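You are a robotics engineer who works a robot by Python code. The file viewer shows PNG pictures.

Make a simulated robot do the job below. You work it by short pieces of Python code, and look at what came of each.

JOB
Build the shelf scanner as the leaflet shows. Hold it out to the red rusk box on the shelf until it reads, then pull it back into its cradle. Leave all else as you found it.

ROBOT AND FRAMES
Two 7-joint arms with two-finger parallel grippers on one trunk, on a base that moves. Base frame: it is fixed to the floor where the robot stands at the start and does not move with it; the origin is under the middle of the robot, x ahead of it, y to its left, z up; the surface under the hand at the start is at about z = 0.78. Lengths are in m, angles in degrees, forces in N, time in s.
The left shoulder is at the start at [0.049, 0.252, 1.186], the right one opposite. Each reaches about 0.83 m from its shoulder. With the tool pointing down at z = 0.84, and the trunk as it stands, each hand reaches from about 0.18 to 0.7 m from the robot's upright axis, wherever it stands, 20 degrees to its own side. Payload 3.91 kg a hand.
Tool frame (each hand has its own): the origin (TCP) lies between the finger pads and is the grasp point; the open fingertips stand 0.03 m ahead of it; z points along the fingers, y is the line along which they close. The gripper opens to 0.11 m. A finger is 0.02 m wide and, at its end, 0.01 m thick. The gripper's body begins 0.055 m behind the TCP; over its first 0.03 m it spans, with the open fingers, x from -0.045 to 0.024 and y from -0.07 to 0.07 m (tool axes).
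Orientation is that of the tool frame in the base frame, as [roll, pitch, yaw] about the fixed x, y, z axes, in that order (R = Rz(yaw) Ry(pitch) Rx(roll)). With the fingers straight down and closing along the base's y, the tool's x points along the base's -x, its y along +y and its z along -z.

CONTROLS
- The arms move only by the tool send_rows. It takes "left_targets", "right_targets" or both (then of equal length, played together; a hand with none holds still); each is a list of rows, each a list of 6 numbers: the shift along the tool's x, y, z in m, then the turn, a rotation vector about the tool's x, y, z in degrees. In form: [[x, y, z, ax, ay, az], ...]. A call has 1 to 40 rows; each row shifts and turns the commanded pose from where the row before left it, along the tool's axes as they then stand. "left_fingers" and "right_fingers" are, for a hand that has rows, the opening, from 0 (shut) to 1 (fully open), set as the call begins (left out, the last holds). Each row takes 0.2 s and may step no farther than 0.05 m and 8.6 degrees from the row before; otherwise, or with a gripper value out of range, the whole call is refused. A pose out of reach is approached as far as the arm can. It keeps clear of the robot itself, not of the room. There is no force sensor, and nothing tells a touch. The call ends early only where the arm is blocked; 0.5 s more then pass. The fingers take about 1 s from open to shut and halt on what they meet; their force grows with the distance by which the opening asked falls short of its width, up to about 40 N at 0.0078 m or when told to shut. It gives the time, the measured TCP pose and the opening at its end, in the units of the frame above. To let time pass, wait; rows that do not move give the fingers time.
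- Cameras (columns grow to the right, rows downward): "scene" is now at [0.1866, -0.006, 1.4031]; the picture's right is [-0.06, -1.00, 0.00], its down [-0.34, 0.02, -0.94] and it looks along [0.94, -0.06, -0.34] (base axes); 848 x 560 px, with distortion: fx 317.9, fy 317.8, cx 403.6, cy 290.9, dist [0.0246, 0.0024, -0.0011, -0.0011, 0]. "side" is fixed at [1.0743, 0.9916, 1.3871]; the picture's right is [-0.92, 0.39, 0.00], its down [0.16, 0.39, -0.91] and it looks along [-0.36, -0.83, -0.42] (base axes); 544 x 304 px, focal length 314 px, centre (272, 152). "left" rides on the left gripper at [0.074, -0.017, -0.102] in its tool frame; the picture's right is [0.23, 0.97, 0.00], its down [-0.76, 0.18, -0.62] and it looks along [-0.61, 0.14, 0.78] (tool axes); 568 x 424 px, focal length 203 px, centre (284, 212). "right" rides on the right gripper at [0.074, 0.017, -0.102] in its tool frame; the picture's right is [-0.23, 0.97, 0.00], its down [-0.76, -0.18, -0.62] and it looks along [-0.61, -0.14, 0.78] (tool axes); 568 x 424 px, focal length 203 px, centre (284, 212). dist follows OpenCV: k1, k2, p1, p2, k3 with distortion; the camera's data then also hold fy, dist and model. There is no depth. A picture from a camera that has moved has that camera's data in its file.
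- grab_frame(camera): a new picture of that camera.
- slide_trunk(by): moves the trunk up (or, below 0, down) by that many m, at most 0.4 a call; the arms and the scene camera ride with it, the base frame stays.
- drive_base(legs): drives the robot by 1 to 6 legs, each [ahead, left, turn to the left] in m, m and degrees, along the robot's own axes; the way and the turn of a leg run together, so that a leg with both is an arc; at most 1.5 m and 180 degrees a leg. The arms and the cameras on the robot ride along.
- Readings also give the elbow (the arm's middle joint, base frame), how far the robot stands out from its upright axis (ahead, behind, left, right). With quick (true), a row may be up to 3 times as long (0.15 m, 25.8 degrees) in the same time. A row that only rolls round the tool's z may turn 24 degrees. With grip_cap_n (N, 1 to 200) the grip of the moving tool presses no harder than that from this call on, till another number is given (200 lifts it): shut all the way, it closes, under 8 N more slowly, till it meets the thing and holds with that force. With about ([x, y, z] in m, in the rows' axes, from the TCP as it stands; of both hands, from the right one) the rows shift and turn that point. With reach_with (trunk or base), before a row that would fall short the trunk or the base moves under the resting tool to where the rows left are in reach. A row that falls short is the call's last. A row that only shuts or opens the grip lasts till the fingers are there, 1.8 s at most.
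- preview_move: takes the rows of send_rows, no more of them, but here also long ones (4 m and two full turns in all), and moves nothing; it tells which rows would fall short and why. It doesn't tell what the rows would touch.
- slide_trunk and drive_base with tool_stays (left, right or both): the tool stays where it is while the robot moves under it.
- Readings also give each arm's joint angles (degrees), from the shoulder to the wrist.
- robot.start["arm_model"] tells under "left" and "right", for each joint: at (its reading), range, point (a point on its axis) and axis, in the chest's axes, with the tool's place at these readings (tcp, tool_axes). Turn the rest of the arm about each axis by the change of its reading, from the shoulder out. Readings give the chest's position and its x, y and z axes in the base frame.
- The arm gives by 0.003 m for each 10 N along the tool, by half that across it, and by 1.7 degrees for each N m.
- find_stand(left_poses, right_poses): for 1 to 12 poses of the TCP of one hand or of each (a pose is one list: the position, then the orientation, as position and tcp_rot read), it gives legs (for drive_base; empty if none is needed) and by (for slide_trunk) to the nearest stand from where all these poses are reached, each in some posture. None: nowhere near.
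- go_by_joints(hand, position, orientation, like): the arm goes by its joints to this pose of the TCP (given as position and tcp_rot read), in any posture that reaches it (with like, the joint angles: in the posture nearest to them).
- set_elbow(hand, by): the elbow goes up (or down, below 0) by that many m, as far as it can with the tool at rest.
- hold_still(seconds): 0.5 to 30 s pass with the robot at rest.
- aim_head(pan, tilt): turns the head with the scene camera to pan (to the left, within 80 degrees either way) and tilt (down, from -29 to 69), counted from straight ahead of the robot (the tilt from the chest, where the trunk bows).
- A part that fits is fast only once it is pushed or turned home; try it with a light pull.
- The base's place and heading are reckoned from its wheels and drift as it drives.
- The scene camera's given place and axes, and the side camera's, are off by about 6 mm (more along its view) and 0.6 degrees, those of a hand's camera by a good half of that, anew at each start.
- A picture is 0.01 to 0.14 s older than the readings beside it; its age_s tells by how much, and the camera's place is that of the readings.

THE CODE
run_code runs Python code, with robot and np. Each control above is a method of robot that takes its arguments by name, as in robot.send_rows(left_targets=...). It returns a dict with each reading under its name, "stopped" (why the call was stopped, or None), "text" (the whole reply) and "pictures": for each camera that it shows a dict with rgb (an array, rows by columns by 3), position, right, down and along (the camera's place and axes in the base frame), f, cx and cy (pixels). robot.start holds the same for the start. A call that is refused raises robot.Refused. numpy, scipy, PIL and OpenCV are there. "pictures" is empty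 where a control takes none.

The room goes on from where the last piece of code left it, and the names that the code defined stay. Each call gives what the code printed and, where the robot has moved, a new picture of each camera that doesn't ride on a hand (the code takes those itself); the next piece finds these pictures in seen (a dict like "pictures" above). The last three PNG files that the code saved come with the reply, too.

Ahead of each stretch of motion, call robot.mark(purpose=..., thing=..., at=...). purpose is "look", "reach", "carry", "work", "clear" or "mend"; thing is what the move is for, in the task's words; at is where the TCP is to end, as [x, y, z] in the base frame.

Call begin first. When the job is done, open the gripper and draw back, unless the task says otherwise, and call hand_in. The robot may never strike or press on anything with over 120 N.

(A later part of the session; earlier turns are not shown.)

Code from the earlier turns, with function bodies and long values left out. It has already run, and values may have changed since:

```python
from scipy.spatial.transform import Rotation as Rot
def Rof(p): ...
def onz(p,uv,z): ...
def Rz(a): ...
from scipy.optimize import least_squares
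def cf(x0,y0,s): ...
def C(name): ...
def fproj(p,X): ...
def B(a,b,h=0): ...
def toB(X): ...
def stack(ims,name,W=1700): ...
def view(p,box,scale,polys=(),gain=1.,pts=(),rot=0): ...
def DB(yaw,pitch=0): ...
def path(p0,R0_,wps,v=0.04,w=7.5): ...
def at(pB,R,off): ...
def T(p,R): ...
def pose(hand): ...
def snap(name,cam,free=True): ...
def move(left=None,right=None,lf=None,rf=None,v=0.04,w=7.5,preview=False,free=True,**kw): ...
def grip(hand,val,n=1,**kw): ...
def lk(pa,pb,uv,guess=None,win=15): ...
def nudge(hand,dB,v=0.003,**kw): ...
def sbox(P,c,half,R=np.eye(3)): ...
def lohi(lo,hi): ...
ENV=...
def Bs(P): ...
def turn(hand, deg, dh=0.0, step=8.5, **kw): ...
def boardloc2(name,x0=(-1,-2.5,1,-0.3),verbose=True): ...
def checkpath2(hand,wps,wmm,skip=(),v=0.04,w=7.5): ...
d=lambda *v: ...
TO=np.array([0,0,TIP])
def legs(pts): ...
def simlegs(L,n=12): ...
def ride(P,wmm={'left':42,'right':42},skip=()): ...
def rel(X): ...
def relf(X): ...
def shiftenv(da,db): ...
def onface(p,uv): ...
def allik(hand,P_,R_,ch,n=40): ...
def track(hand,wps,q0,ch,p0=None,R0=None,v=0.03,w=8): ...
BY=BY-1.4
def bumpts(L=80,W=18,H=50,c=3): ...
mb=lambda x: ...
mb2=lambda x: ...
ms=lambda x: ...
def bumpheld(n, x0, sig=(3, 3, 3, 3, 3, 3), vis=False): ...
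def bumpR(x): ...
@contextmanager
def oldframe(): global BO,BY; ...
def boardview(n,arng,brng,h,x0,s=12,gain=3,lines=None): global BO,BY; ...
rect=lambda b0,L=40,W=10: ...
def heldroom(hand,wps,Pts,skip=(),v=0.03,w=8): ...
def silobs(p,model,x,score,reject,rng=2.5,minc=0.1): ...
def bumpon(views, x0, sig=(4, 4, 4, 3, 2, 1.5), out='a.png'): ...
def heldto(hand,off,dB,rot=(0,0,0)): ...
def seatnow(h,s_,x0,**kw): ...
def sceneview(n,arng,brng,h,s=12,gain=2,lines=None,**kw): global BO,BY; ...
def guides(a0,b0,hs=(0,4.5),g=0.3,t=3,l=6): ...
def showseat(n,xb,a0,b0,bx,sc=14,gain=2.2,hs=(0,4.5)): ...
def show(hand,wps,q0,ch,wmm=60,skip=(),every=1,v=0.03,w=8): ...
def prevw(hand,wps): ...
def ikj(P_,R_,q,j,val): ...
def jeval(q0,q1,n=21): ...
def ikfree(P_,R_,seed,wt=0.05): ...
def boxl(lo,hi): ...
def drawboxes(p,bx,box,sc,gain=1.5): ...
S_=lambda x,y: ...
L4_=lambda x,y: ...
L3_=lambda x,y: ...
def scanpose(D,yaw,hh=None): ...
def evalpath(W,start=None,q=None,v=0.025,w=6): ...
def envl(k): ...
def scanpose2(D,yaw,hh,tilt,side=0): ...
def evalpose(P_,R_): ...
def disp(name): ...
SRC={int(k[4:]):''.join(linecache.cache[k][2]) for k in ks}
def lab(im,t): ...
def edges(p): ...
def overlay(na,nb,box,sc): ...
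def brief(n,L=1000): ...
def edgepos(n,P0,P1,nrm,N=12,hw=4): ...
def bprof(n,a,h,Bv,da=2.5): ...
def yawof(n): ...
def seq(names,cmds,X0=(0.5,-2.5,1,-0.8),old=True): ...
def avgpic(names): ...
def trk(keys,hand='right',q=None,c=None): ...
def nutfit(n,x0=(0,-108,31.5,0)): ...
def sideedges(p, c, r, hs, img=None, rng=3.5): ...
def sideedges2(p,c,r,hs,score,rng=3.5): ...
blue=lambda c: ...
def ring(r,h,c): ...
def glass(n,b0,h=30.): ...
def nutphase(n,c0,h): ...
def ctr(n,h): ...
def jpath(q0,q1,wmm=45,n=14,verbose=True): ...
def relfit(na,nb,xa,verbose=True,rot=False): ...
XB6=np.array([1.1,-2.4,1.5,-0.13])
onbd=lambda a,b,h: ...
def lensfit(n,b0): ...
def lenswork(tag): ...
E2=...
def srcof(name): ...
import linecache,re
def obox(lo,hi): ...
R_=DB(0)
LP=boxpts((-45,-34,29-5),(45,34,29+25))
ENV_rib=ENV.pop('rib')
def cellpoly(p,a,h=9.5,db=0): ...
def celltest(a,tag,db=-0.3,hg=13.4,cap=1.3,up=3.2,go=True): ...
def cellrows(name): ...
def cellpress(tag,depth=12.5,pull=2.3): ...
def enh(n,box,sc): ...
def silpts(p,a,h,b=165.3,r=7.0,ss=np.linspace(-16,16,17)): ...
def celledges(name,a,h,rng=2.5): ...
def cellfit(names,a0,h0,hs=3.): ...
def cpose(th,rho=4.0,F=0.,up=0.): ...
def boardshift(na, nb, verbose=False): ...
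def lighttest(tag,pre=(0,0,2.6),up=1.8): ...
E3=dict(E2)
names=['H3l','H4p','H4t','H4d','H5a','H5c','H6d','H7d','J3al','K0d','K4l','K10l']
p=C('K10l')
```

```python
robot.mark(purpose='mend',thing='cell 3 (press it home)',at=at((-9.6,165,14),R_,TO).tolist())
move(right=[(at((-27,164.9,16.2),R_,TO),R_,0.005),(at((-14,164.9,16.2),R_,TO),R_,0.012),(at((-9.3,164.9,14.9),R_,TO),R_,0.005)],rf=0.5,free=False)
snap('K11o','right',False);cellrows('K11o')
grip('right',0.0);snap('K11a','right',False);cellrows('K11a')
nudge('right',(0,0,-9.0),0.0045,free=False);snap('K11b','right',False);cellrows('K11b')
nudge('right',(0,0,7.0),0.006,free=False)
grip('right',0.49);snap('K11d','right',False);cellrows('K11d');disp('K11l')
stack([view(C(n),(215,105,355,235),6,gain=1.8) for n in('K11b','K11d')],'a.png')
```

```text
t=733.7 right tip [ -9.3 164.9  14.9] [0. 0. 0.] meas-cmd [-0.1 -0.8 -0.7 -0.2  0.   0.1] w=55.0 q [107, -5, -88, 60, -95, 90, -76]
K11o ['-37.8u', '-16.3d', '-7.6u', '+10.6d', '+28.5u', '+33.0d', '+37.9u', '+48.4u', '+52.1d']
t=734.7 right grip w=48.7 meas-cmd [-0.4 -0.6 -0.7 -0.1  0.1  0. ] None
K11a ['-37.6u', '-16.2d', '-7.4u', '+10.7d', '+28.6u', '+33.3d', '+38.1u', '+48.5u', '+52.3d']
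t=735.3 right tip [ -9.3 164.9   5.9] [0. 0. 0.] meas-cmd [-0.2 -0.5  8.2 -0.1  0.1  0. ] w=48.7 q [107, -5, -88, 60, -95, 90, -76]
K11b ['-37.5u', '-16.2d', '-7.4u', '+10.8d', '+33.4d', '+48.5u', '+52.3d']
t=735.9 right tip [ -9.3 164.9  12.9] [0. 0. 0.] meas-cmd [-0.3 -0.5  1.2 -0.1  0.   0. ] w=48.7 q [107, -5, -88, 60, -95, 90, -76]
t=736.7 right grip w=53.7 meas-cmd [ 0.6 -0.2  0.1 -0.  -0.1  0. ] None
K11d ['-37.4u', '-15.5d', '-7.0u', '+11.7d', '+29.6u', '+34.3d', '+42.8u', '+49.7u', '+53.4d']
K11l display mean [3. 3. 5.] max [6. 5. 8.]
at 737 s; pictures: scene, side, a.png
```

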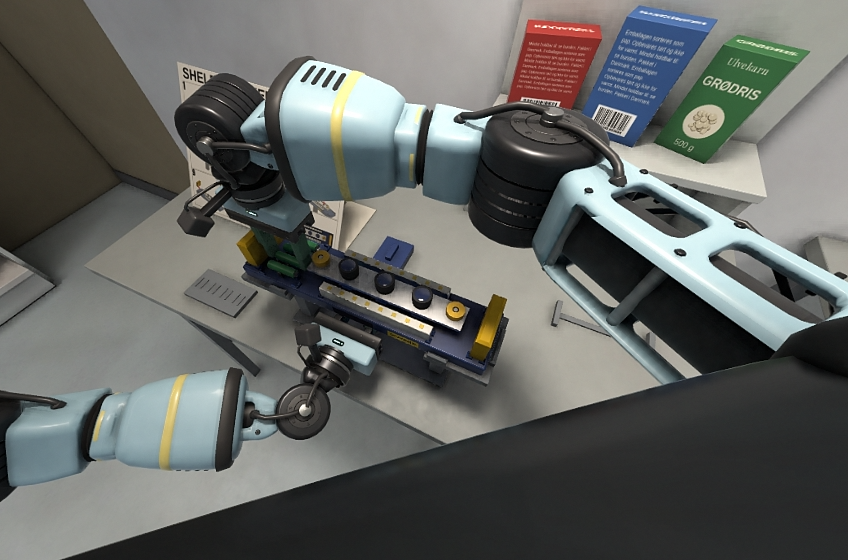

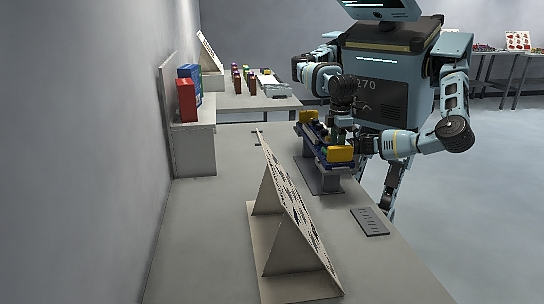

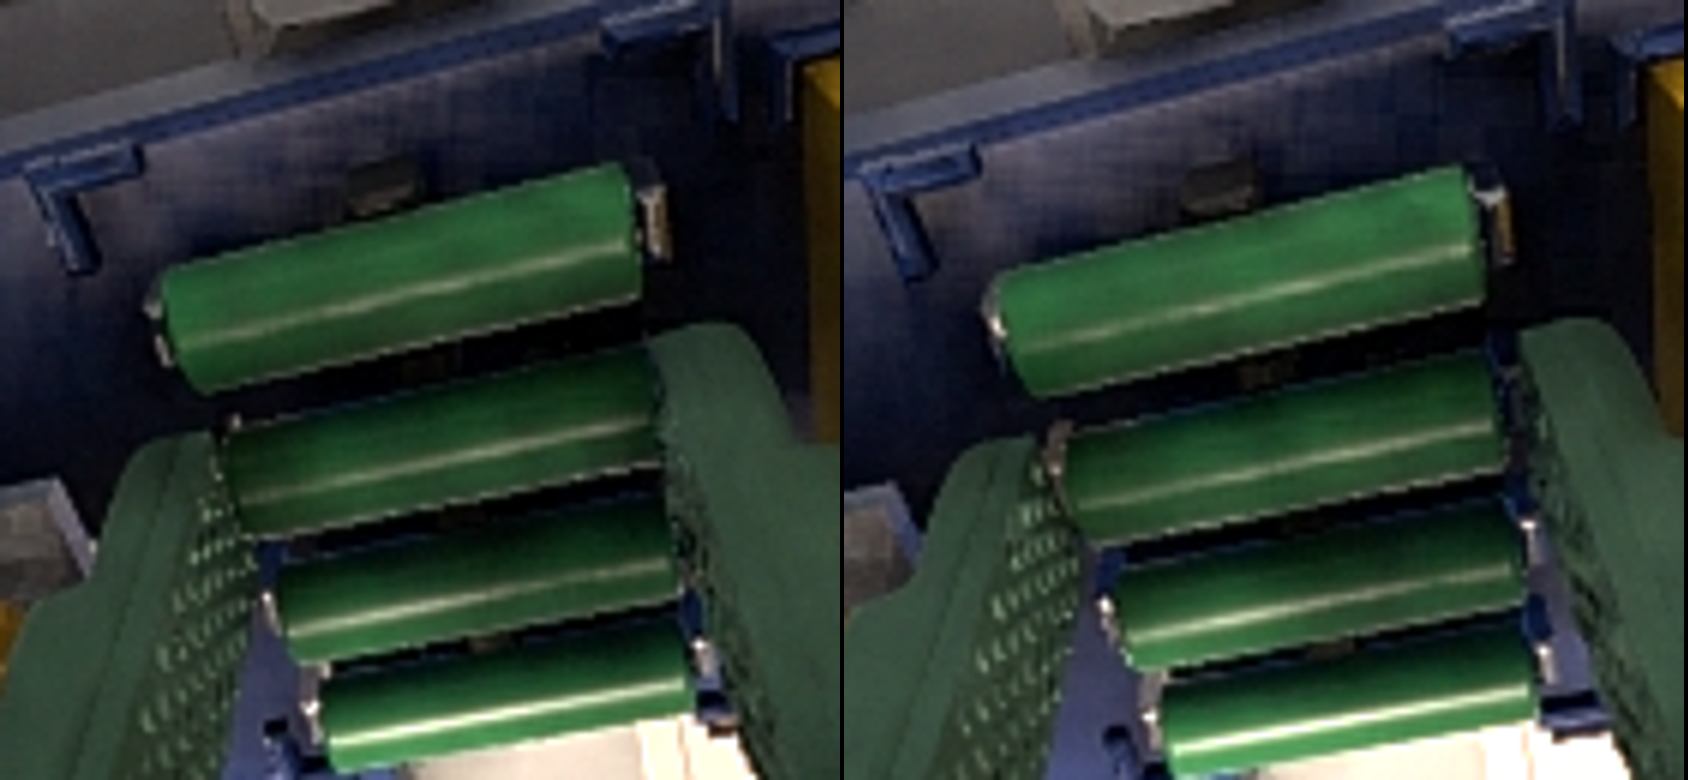

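```python
robot.mark(purpose='mend',thing='battery lid (fetch it)',at=at((178,74.2,-122.3),R_,TO).tolist())
r=move(right=[(at((-9.3,164.9,24),R_,TO),R_,0.008),(at((-6,164.9,48),R_,TO),R_,0.02)],free=False)
snap('K12','right')
wr=[(at((15,163,64),R_,TO),R_,0.025),(at((80,147,66),R_,TO),R_),(at((150,98,40),R_,TO),R_),(at((178,75,-30),R_,TO),R_),(at((178,74.2,-104),R_,TO),R_,0.03)]
r=move(right=wr,rf=0.24)
snap('K13','right');p=C('K13')
LIDT=np.array([(-44.5,-33.75,21),(-44.5,33.75,21),(44.5,33.75,21),(44.5,-33.75,21),(-44.5,-33.75,21)])
def lidpoly(p,x): return np.array(fproj(p,Bs(LIDT@Rz(x[3]).T+x[:3])))
stack([view(p,(190,70,380,250),4.4,gain=1.5,polys=[lidpoly(p,np.array([178.3,73.6,-146.5,0]))]),view(C('J5r3'),(190,70,380,250),4.4,gain=1.5,polys=[lidpoly(C('J5r3'),np.array([178.3,73.6,-146.5,0]))])],'a.png')
```

```text
t=737.9 right tip [ -6.  164.9  48. ] [0. 0. 0.] meas-cmd [-0.5 -0.9  0.9 -0.  -0.   0.1] w=53.7 q [110, -5, -86, 60, -93, 93, -76]
t=740.9 right tip [ 178.    74.1 -104.1] [-0. -0.  0.] meas-cmd [-0.3 -0.8 -1.8  0.  -0.1  0. ] w=26.8 q [97, 11, -90, 50, -99, 79, -101]
at 741 s; pictures: scene, side, a.png
```

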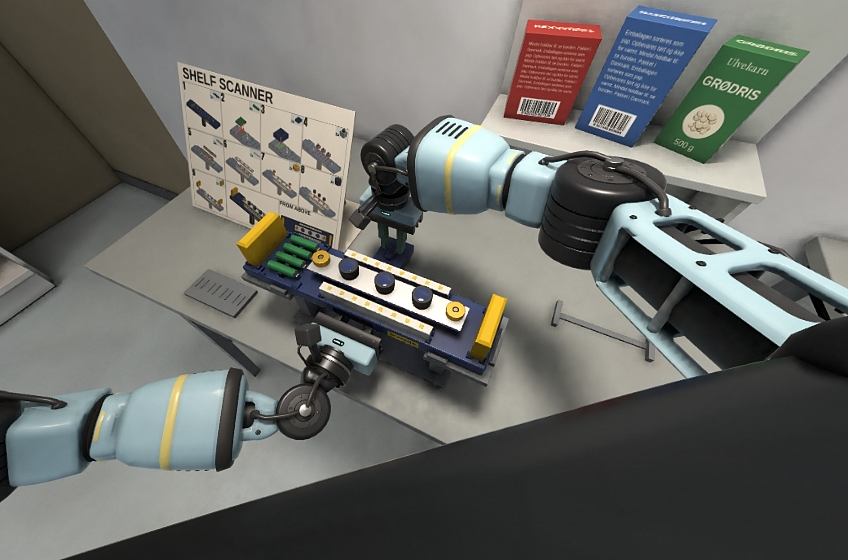

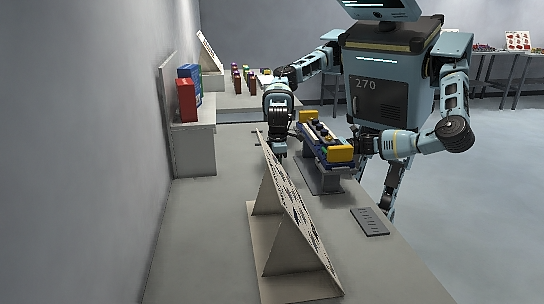

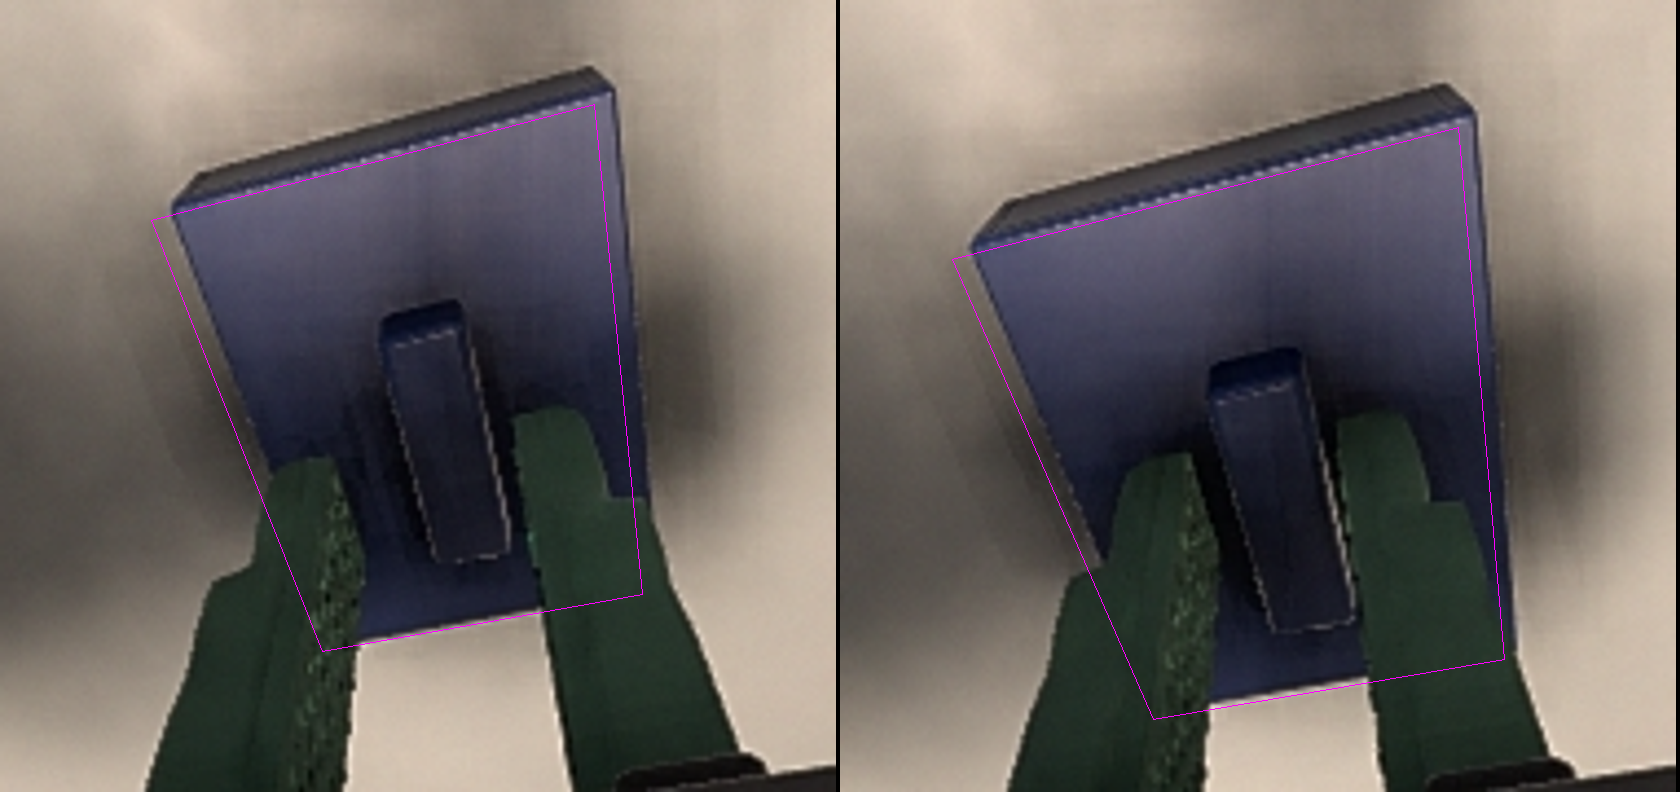

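```python
r=move(right=[(at((177.6,76.0,-121.8),R_,TO),R_,0.008)])
grip('right',0.0);snap('K14','right',False)
robot.mark(purpose='mend',thing='battery lid (put it back)',at=at((1.0,165.0,25.6),R_,TO).tolist())
wr=[(at((177.6,76,-100),R_,TO),R_,0.015),(at((178,75,-30),R_,TO),R_),(at((150,98,45),R_,TO),R_),(at((75,152,72),R_,TO),R_),(at((10,164.5,68),R_,TO),R_,0.03),(at((1.0,164.8,62),R_,TO),R_,0.01),(at((1.0,164.8,48),R_,TO),R_,0.008)]
print([ (int(min(sbox(toB(P_+LP@Q.T/1000),*e).min() for k,e in ENV.items() if k not in('guides','board')))) for P_,Q in path(*pose('right'),wr)])
r=move(right=wr)
snap('K15','right')
stack([view(C(n),(180,50,420,240),3.5,gain=2) for n in('J3a','K15','J4r','K14')],'a.png',1720)
```

```text
t=741.9 right tip [ 177.6   75.9 -122. ] [-0.  0.  0.] meas-cmd [ 0.3 -0.9 -1.8 -0.1  0.   0. ] w=26.8 q [96, 9, -90, 47, -99, 77, -102]
t=742.7 right grip w=13.0 meas-cmd [ 0.2 -0.7 -1.6 -0.   0.   0.1] None
[66, 69, 82, 81, 75, 64, 57, 36, 22, 17, 8, 9, 11, 11, 10, 9, 4]
t=746.5 right tip [  1.1 164.8  47.9] [-0. -0. -0.] meas-cmd [ 0.9 -0.4 -0.6 -0.  -0.  -0. ] w=13.0 q [110, -5, -86, 59, -93, 93, -77]
at 747 s; pictures: scene, side, a.png
```

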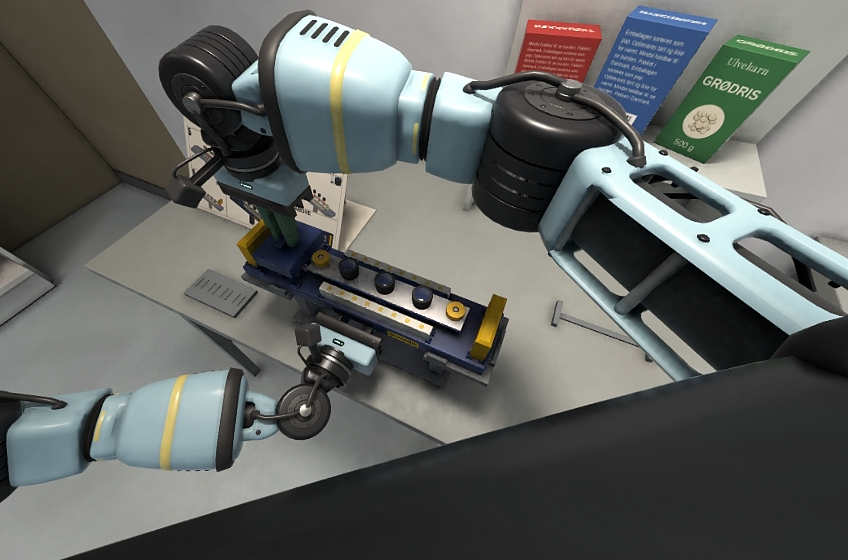

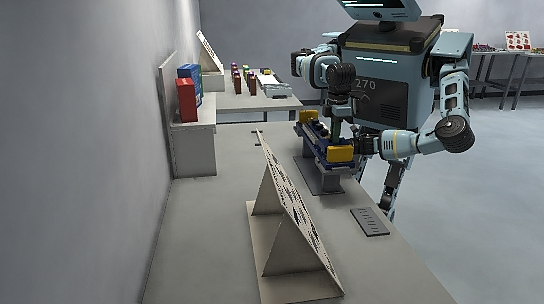

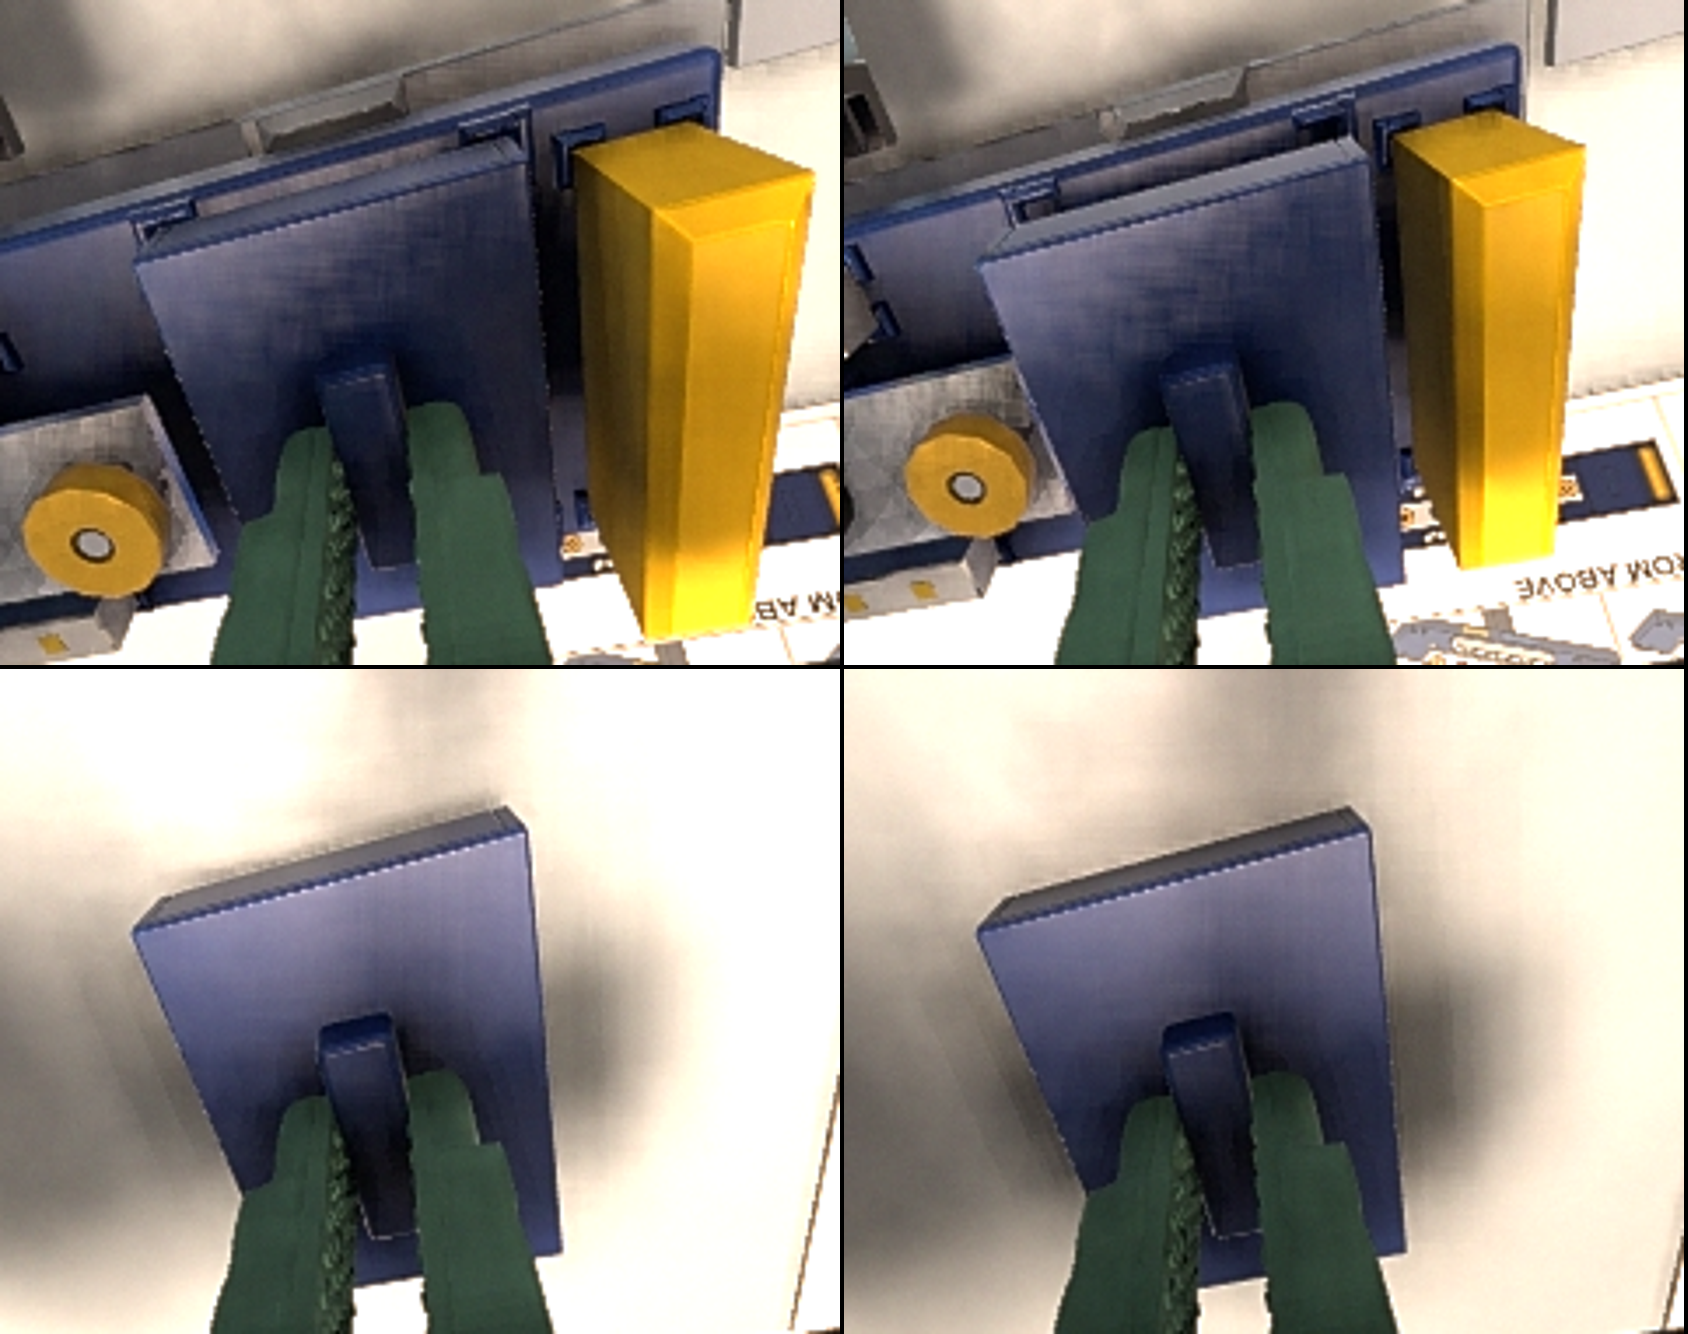

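```python
print(srcof('lk')[1])
pa=C('J3a');f=cf(180,50,3.5)
FE=[((93,543),38.5),((652,210),49),((812,172),49),((577,152),3),((690,124),3),((718,50),1.5),((528,108),6),((133,218),6),((148,398),22.5),((217,553),22.5),((555,135),6),((693,240),51.5),((8,365),6)]
XF=np.array([onz(pa,f(*uv),B(0,0,h)[2]) for uv,h in FE]);UF=np.array([f(*uv) for uv,h in FE])
print(np.round(toB(XF)))
def vsJ3(name):
    pb=C(name);ub,st=lk(pa,pb,UF,fproj(pb,XF),win=15);c0=B(1,165,2)
    mk=lambda x:(XF-c0)@Rot.from_rotvec(x[3:],degrees=True).as_matrix().T+c0+Rz(BY)@x[:3]/1000
    s=least_squares(lambda x:np.r_[((np.array(fproj(pb,mk(x)))-ub)[st]/0.2).ravel(),x[3:]/[.3,.3,1]],np.zeros(6),loss='soft_l1')
    # where the lid's bottom centre is now, relative to its seat
    Ma,Mb=T(np.array(pa['position']),Rof(pa)),T(np.array(pb['position']),Rof(pb))
    now=(Mb@np.linalg.inv(Ma)@np.r_[c0,1])[:3];off=Rz(-BY)@(now-c0)*1000-s.x[:3]
    dR=Rot.from_matrix(Rot.from_rotvec(s.x[3:],degrees=True).as_matrix().T@(Mb@np.linalg.inv(Ma))[:3,:3]).as_rotvec(degrees=True)
    print(name,'lid off its seat',np.round(off,2),'turn',np.round(dR,2),'n',st.sum(),'med %.2f'%(np.median(np.abs(s.fun[:-3]))*.2));return off
vsJ3('J3b');off=vsJ3('K15')
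```

```text
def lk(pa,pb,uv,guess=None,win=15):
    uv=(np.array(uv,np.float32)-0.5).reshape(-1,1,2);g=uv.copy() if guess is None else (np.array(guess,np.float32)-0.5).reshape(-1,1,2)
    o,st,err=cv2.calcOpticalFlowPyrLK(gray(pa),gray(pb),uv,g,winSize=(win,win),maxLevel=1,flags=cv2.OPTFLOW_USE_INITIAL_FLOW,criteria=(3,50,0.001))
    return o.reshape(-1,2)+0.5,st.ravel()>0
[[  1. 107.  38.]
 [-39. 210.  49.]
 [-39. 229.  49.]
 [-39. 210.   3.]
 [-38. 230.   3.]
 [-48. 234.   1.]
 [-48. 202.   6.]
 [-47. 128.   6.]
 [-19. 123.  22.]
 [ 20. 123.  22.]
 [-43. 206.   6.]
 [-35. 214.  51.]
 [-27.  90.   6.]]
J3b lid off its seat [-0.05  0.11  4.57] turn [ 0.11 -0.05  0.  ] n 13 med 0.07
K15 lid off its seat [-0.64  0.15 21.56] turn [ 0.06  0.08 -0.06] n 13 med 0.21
at 747 s; pictures: none, as the robot has not moved
```

```python
r=nudge('right',(0.5,-0.1,-14.5),0.005)
snap('K16','right');off=vsJ3('K16')
if np.abs(off[:2]).max()<1.0:
    r=nudge('right',(-0.6*off[0],-0.6*off[1],-off[2]-10.5),0.004,free=False);snap('K17','right',False);vsJ3('K17')
    stack([view(C(n),(180,50,420,240),3.5,gain=2) for n in('J3a','K17')],'a.png',1720);disp('K17l')
```

```text
t=747.6 right tip [  1.7 164.7  33.4] [-0.  0.  0.] meas-cmd [ 2.2  0.5 -1.1  0.   0.1  0.1] w=13.0 q [109, -5, -87, 58, -94, 92, -78]
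K16 lid off its seat [0.51 1.1  7.17] turn [0.02 0.06 0.  ] n 13 med 0.12
at 748 s; pictures: scene, side
```

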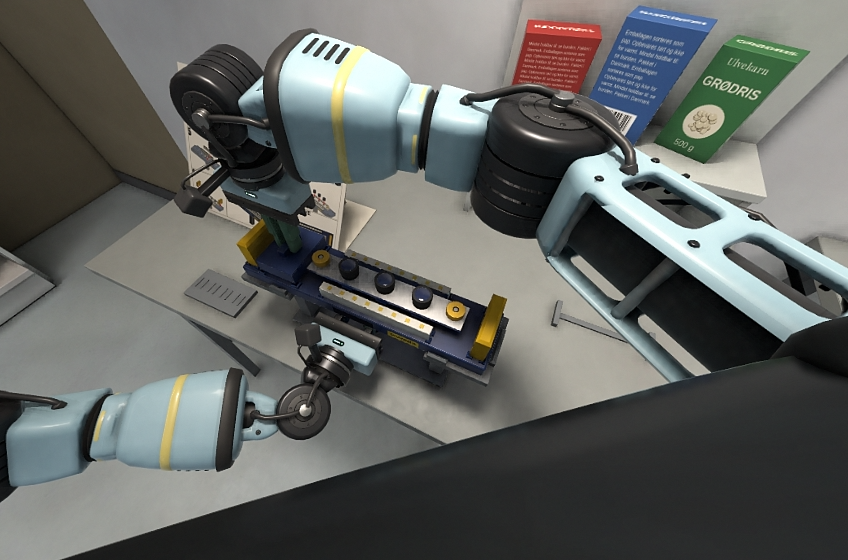

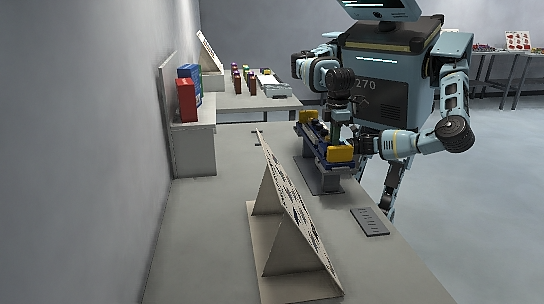

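```python
p0,_=pose('right')
r=move(right=[(p0+d(-0.3,-0.7,-2),R_,0.002),(p0+d(-0.3,-0.7,-17.0),R_,0.004)],free=False) if callable(d) else None
print(callable(d))
snap('K17','right',False);vsJ3('K17')
stack([view(C(n),(180,50,420,240),3.5,gain=2) for n in('J3a','K17')],'a.png',1720);disp('K17l')
```

```text
t=749.0 right tip [  1.4 164.   16.4] [ 0.  0. -0.] meas-cmd [0.9 0.2 9.7 0.  0.1 0. ] w=13.0 q [108, -5, -87, 58, -94, 91, -78]
True
K17 lid off its seat [-0.15  0.22  0.38] turn [0.21 0.03 0.03] n 13 med 0.07
K17l display mean [5. 5. 8.] max [ 7.  7. 10.]
at 749 s; pictures: scene, side, a.png
```

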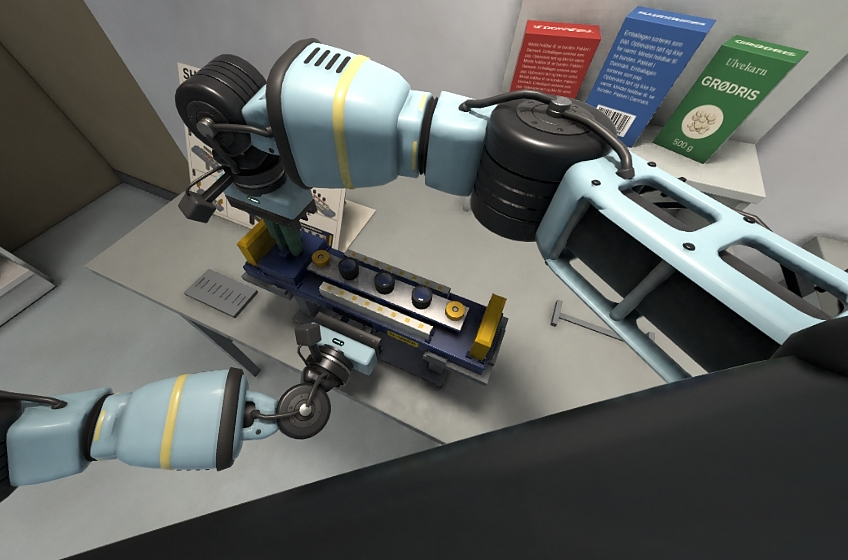

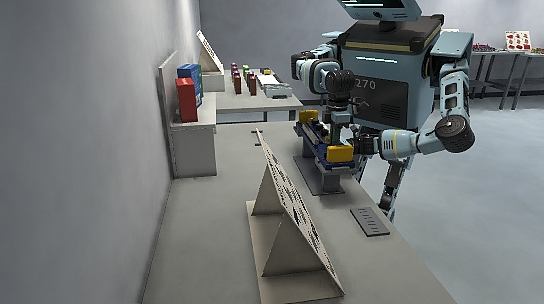

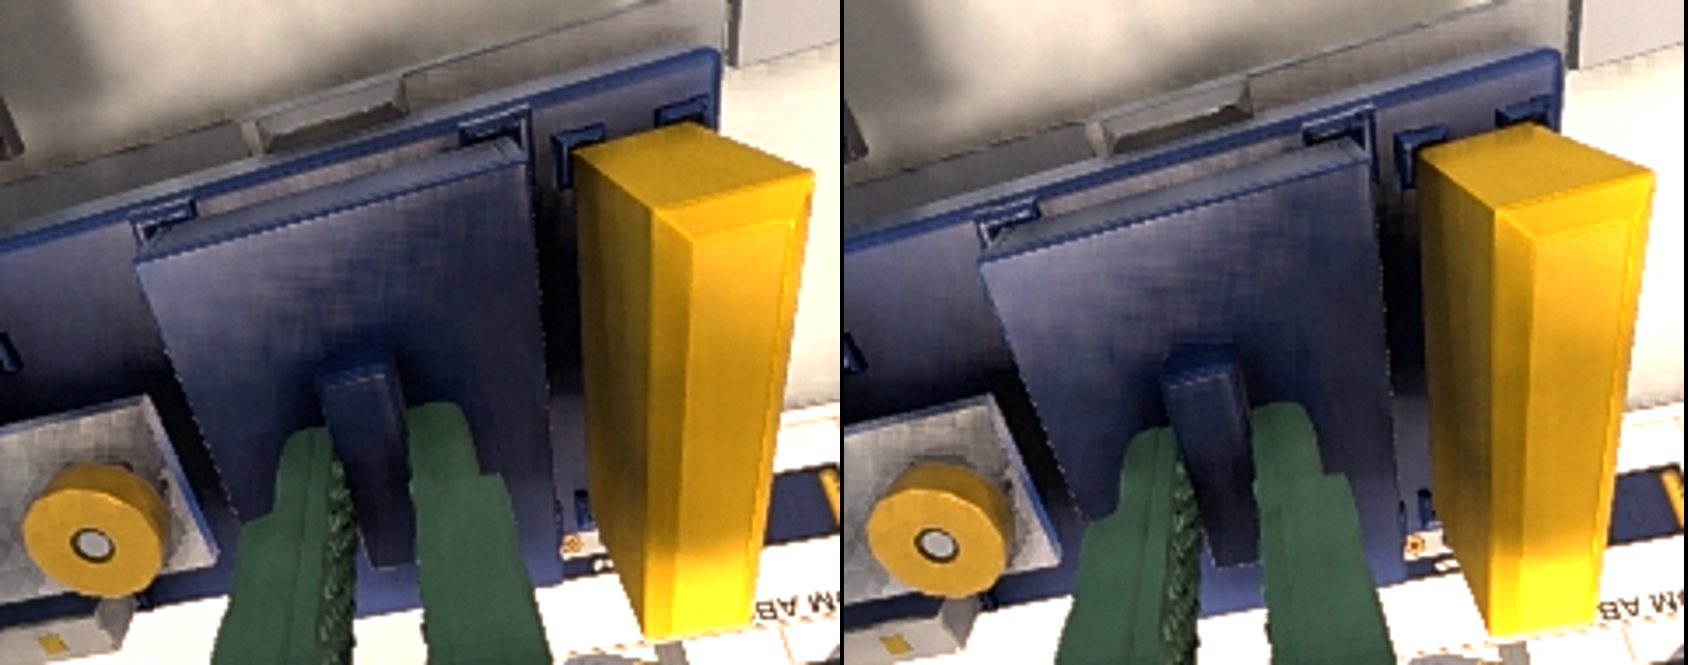

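```python
nudge('right',(0,0,-2.5),0.004,free=False);snap('K18','right',False);vsJ3('K18')
nudge('right',(0,0,10.3),0.006,free=False)
robot.mark(purpose='clear',thing='battery lid',at=at((1.4,164,50),R_,TO).tolist())
grip('right',0.33);snap('K19','right',False);disp('K19l')
for n in range(345,366):
    s=SRC[n]
    if any(k in s for k in('robot.mark','drive_base','go_by_joints')): print('####',n);print(s[:1500])
```

```text
t=749.4 right tip [  1.4 164.   13.9] [ 0.  0. -0.] meas-cmd [ 0.9  0.2 12.2  0.1  0.  -0. ] w=13.0 q [108, -5, -87, 58, -94, 91, -78]
K18 lid off its seat [-0.15  0.24  0.38] turn [ 0.23 -0.    0.04] n 13 med 0.08
t=750.0 right tip [  1.4 164.   24.2] [ 0.  0. -0.] meas-cmd [ 0.9  0.2  1.9  0.   0.  -0. ] w=13.0 q [108, -4, -87, 59, -94, 91, -77]
t=750.6 right grip w=36.6 meas-cmd [-0.1 -0.1 -0.4  0.1 -0.  -0. ] None
K19l display mean [4. 3. 6.] max [6. 6. 8.]
#### 345
robot.mark(purpose='work',thing='shelf scanner, held out to the red rusk box',at=w[0][0].tolist())
r=move(left=w,v=0.02,w=3,free=False)
r=upd(robot.hold_still(seconds=2.5));v=disp('F19l')
q0=np.array(ST['left_joint angles'])
WB=[(B(122,-62,66),DB(185,-32)),(B(98,-8,30),DB(183,-64)),(B(45,22,4),DB(181,-84)),(pG+d(0,0,30),RG)]
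evalpath(WB,v=0.03,w=7)
view(C('F19l'),(0,0,568,280),2,gain=1.2).save('a.png')

#### 347
RG2=Rz(0.6)@RG;pG2=pG+d(-1.6,1.6,0)
WB=[(B(124,-62,68),DB(185,-33)),(B(98,-8,31),DB(183,-64)),(B(45,23,4),DB(181,-84)),(pG2+d(0,0,28),RG2),(pG2+d(0,0,19),RG2,0.008)]
print(heldroom('left',WB,HP,SC,v=0.028,w=6.5))
robot.mark(purpose='mend',thing='shelf scanner (back in its cradle, as it does not read)',at=pG2.tolist())
r=move(left=WB,v=0.028,w=6.5,free=False)
print(r['text'][:500] if 'out of reach' in r['text'] else '')
snap('G0','scene');snap('G0l','left',False);print(boardloc('G0',(0,2,18,0.6)))
stack([view(C('G0l'),(0,0,568,300),3,gain=1.5),view(C('G0'),(100,200,460,400),4.5)],'a.png')

#### 351
NR=np.array([0.0,-107.8])
wr=rollpath('right',[(-60,-420,85,45),(-25,-230,88,50),(*NR,72,55),(*NR,52,55)],TO)
checkpath2('right',wr,38,v=0.04)
trk([(-60,-420,85,45),(-25,-230,88,50),(*NR,72,55),(*NR,27,55)])
PR=path(*pose('right'),wr,0.04,7.5);print(handgap([pose('left')],PR,gpts('left',34)[0],gpts('right',38)[0]))
robot.mark(purpose='mend',thing='nut (try whether it is tight)',at=at((*NR,27),DB(55),TO).tolist())
r=move(right=wr,rf=0.34,v=0.04)
snap('G2r','right');snap('G2l','left',False);snap('G2','scene')
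xb=boardloc2('G2r',(-0.7,2,1,0.35));print(xb);print(boardloc('G2',(0,2.8,-1,0.4)))
stack([view(C('G2r'),(150,60,420,260),5,gain=1.5)],'a.png')

#### 360
ch=(np.array(ST['chest position']),np.array(ST['chest axes']).T)
for b in(2,62,112,169):
    print(b,[np.round(q).astype(int).tolist() for q in allik('right',at((0,b,32),DB(55),TO),DB(55),ch,25)][:4],robot.find_stand(right_poses=[np.r_[at((0,b,32),DB(55),TO),Rot.from_matrix(DB(55)).as_euler('xyz',degrees=True)].tolist()])['text'][:160])
LR=np.array([0.0,-58.8])
robot.mark(purpose='mend',thing='lens (try whether it is home)',at=at((*LR,32.5),DB(55),TO).tolist())
grip('right',0.35)
wr=rollpath('right',[(0.3,-108.4,28.6,10),(0.3,-106,54,15),(0,-75,58,45),(*LR,52,55)],TO)
checkpath2('right',wr,38.5,skip=('nutR',),v=0.025)
r=move(right=wr,v=0.025,w=8.4)
snap('G6r','right');snap('G6l','left',False)
x=silfit(C('G6r'),lambda x:Bs(LM+[x[0],x[1],x[2]]),(0,-58.5,23.3),(3,3,0.3),dark,grn,minc=0.25,rng=2.5)
p=C('G6r');uv=fproj(p,Bs(LM+x));view(p,(200,100,370,240),7,polys=[uv[[*range(k,k+24),k]] for k in(0,24,48)],gain=1.8).save('a.png')

#### 364
a0,b0,h0=here();qr=np.array(ST['right_joint angles'])
for da,db,dh_ in[(0,0,35),(0,0,42),(0,60,32),(0,120,22),(20,60,30)]:
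    c2=chest_at(a0+da,b0+db,BY+h0+dh_);print('stand',da,db,dh_)
    for tip in[(-30,169.5,12),(30,169.5,12),(0,169.5,100),(150,60,-125)]:
        o=track('right',[(at(tip,DB(0),TO),DB(0)),(at(tip,DB(0),TO)+d(0,0,1),DB(0))],[110,0,-87,70,-90,90,-60],c2)
        print('    R',tip,np.round(o[-1][0]).astype(int).tolist(),'e%.1f'%o[-1][1])
    q=q0.copy()
    for s in np.linspace(0,1,8):
        c3=chest_at(a0+da*s,b0+db*s,BY+h0+dh_*s);o=track('left',[(pl,Rl),(pl+d(0,0,0.1),Rl)],q,c3);q=o[-1][0]
    print('    L',np.round(q).astype(int).tolist(),'e%.1f'%o[-1][1],np.round(o[-1][2]),armclear('left',q,c2,SC)[:2])
print(ST['stands out'])
for n in(246,248,249,256,257,258,260,261,262,263): 
    if 'drive_base' in SRC[n]: print('###',n);print(SRC[n][:900])

#### 365
robot.mark(purpose='mend',thing='battery lid (turn so that the right hand reaches it, to check the cells)',at=at((0,169.5,26),DB(0),TO).tolist())
grip('left',0.56)
r=move(left=[(pl+d(-5,0,-4),Rl,0.004)],right=[(at((0,-72,72),DB(45),TO),DB(45),0.012)])
snap('H0l','left');snap('H0r','right');snap('H0','scene')
print(boardloc2('H0r',(-0.5,2,1.5,0.3)));print(boardloc('H0',(0,3,-1,0.4)))
r=upd(robot.drive_base(legs=[[0,0,42]],tool_stays='both'));print(r['stopped'],r['text'][:900]);print(here())
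r=upd(robot.aim_head(pan=-14,tilt=56))
STAND=6;SO[STAND]=np.zeros(3);newchain('left');newchain('right')
snap('H1l','left');snap('H1r','right');snap('H1','scene');print(where('left'),where('right'))
stack([view(C('H0l'),(0,0,568,280),1.49,gain=1.5),view(C('H1l'),(0,0,568,280),1.49,gain=1.5),view(C('H0r'),(0,0,568,280),1.49,gain=1.3),view(C('H1r'),(0,0,568,280),1.49,gain=1.3)],'a.png')
at 751 s; pictures: scene, side
```

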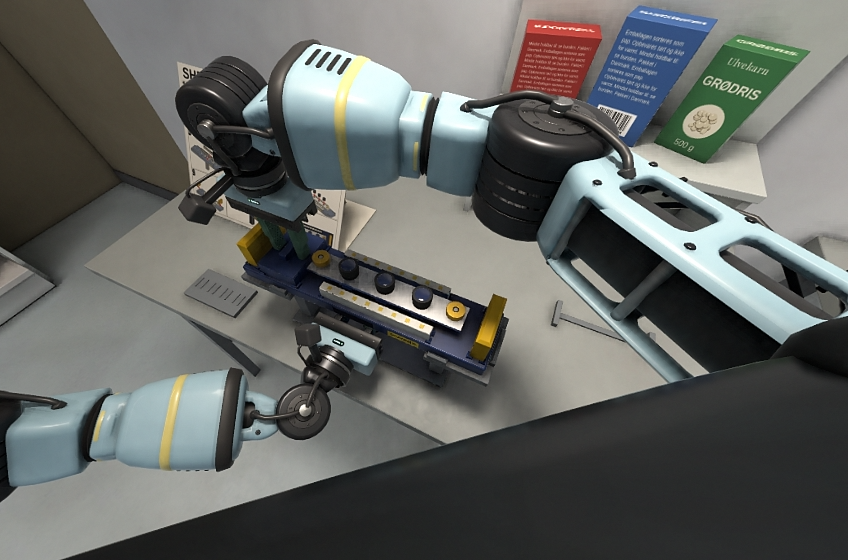

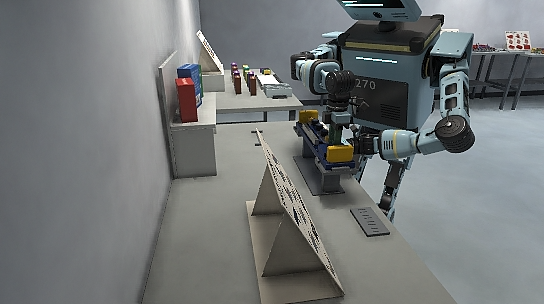

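```python
snap('M0l','left',False)
nl=toB(XF[0])[:2];print(nl)
Rn_=DB(-50)
robot.mark(purpose='mend',thing='nut (try whether it is tight)',at=at((*nl,29.5),Rn_,TO).tolist())
wr=[(at((1.4,164,46),R_,TO),R_,0.02),(at((1,140,56),DB(-22),TO),DB(-22)),(at((0.8,108.5,54),Rn_,TO),Rn_),(at((0.6,107.3,44),Rn_,TO),Rn_,0.012)]
ENV['rib']=ENV_rib;ENV['cells']=lohi((-44,131,0),(46,200,22.5))
checkpath2('right',wr,37)
r=move(right=wr,w=8.2)
snap('M1r','right');p=C('M1r')
th=np.linspace(0,2*np.pi,25)
view(p,(200,90,380,240),7,gain=1.5,polys=[np.array(fproj(p,Bs(np.c_[nl[0]+r_*np.cos(th),nl[1]+r_*np.sin(th),np.full(25,38.5)]))) for r_ in(14,3.5)]).save('a.png')
print(boardloc2('M1r',XB6))
```

```text
[  0.7217 106.7151]
least room 6.0 nutL tip row 9 of 10 [9, 11, 13, 14, 17, 17, 17, 16, 13, 5]
t=753.1 right tip [  0.7 107.3  44. ] [  0.   0. -50.] meas-cmd [ 1.6 -0.4  0.   0.1  0.  -0. ] w=36.6 q [109, 7, -85, 79, -93, 94, -19]
M1r board [ 0.44 -4.22  2.44 -0.16] [2, 3, 4, 5, 6, 7] [5, 6, 7] med 0.03
[ 0.4395 -4.2167  2.4402 -0.1605]
at 753 s; pictures: scene, side, a.png
```

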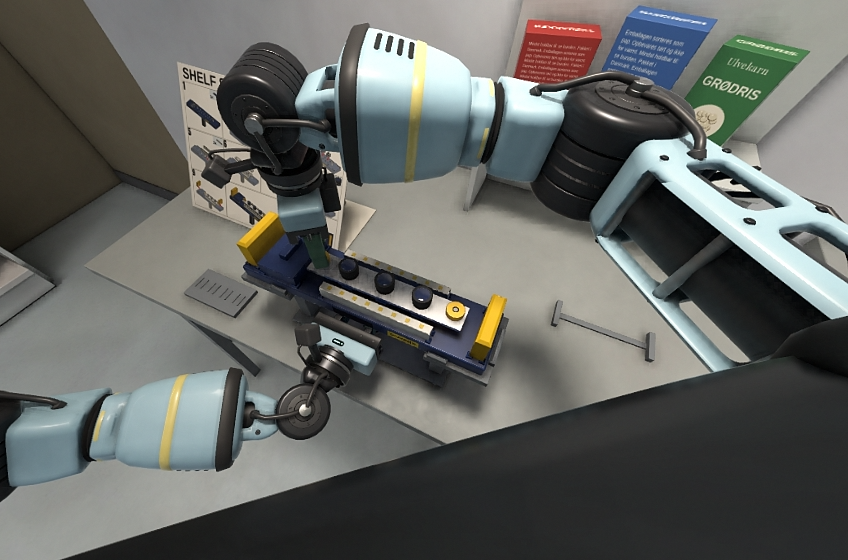

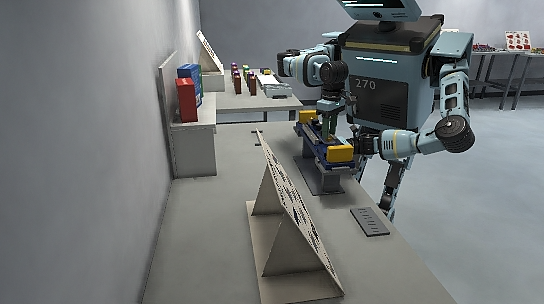

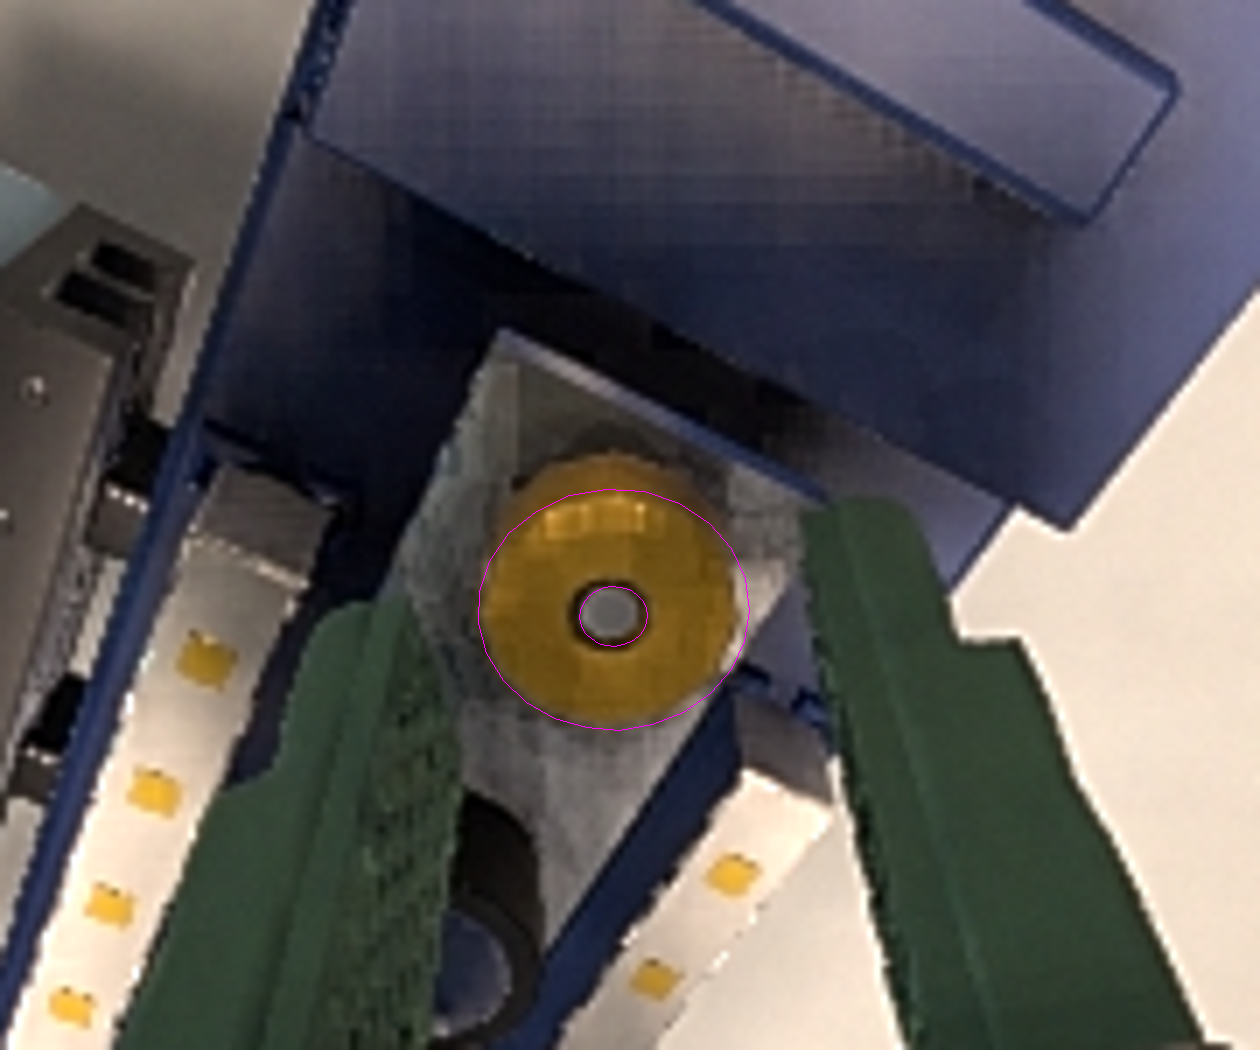

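```python
HELD=TO.copy()
r=move(right=[(at((-0.3,106.6,28.3),Rn_,TO),Rn_,0.007)])
snap('M2o','right',False)
grip('right',0.0);snap('M2a','right',False);snap('M2al','left',False)
turn('right',-15,0,step=5);snap('M2b','right',False);snap('M2bl','left',False)
turn('right',-24,0,step=6);snap('M2c','right',False);disp('M2cl')
stack([view(C(n),(235,130,340,235),5,gain=1.8) for n in('M2a','M2b','M2c')]+[view(C(n),(60,0,200,60),4,gain=2.2) for n in('M2al','M2bl','M2cl')],'a.png',1720)
```

```text
t=754.1 right tip [ -0.2 106.5  28.2] [  0.   0. -50.] meas-cmd [ 2.1 -1.2 -1.1  0.1  0.1 -0. ] w=36.6 q [107, 7, -86, 79, -94, 92, -19]
t=754.7 right grip w=25.8 meas-cmd [ 2.  -0.9 -1.4  0.1  0.   0.1] None
t=755.7 right tip [ -0.2 106.5  28.2] [  0.   0. -65.] meas-cmd [ 1.4 -0.  -0.1 -0.1 -0.  -0.2] w=24.8 q [107, 7, -86, 79, -95, 93, -3]
t=756.8 right tip [ -0.2 106.5  28.2] [  0.   0. -89.] meas-cmd [ 2.1  0.3 -0.4  0.1 -0.1  1.1] w=24.4 q [107, 7, -85, 79, -95, 93, 19]
M2cl display mean [4. 3. 6.] max [6. 6. 9.]
at 757 s; pictures: scene, side, a.png
```

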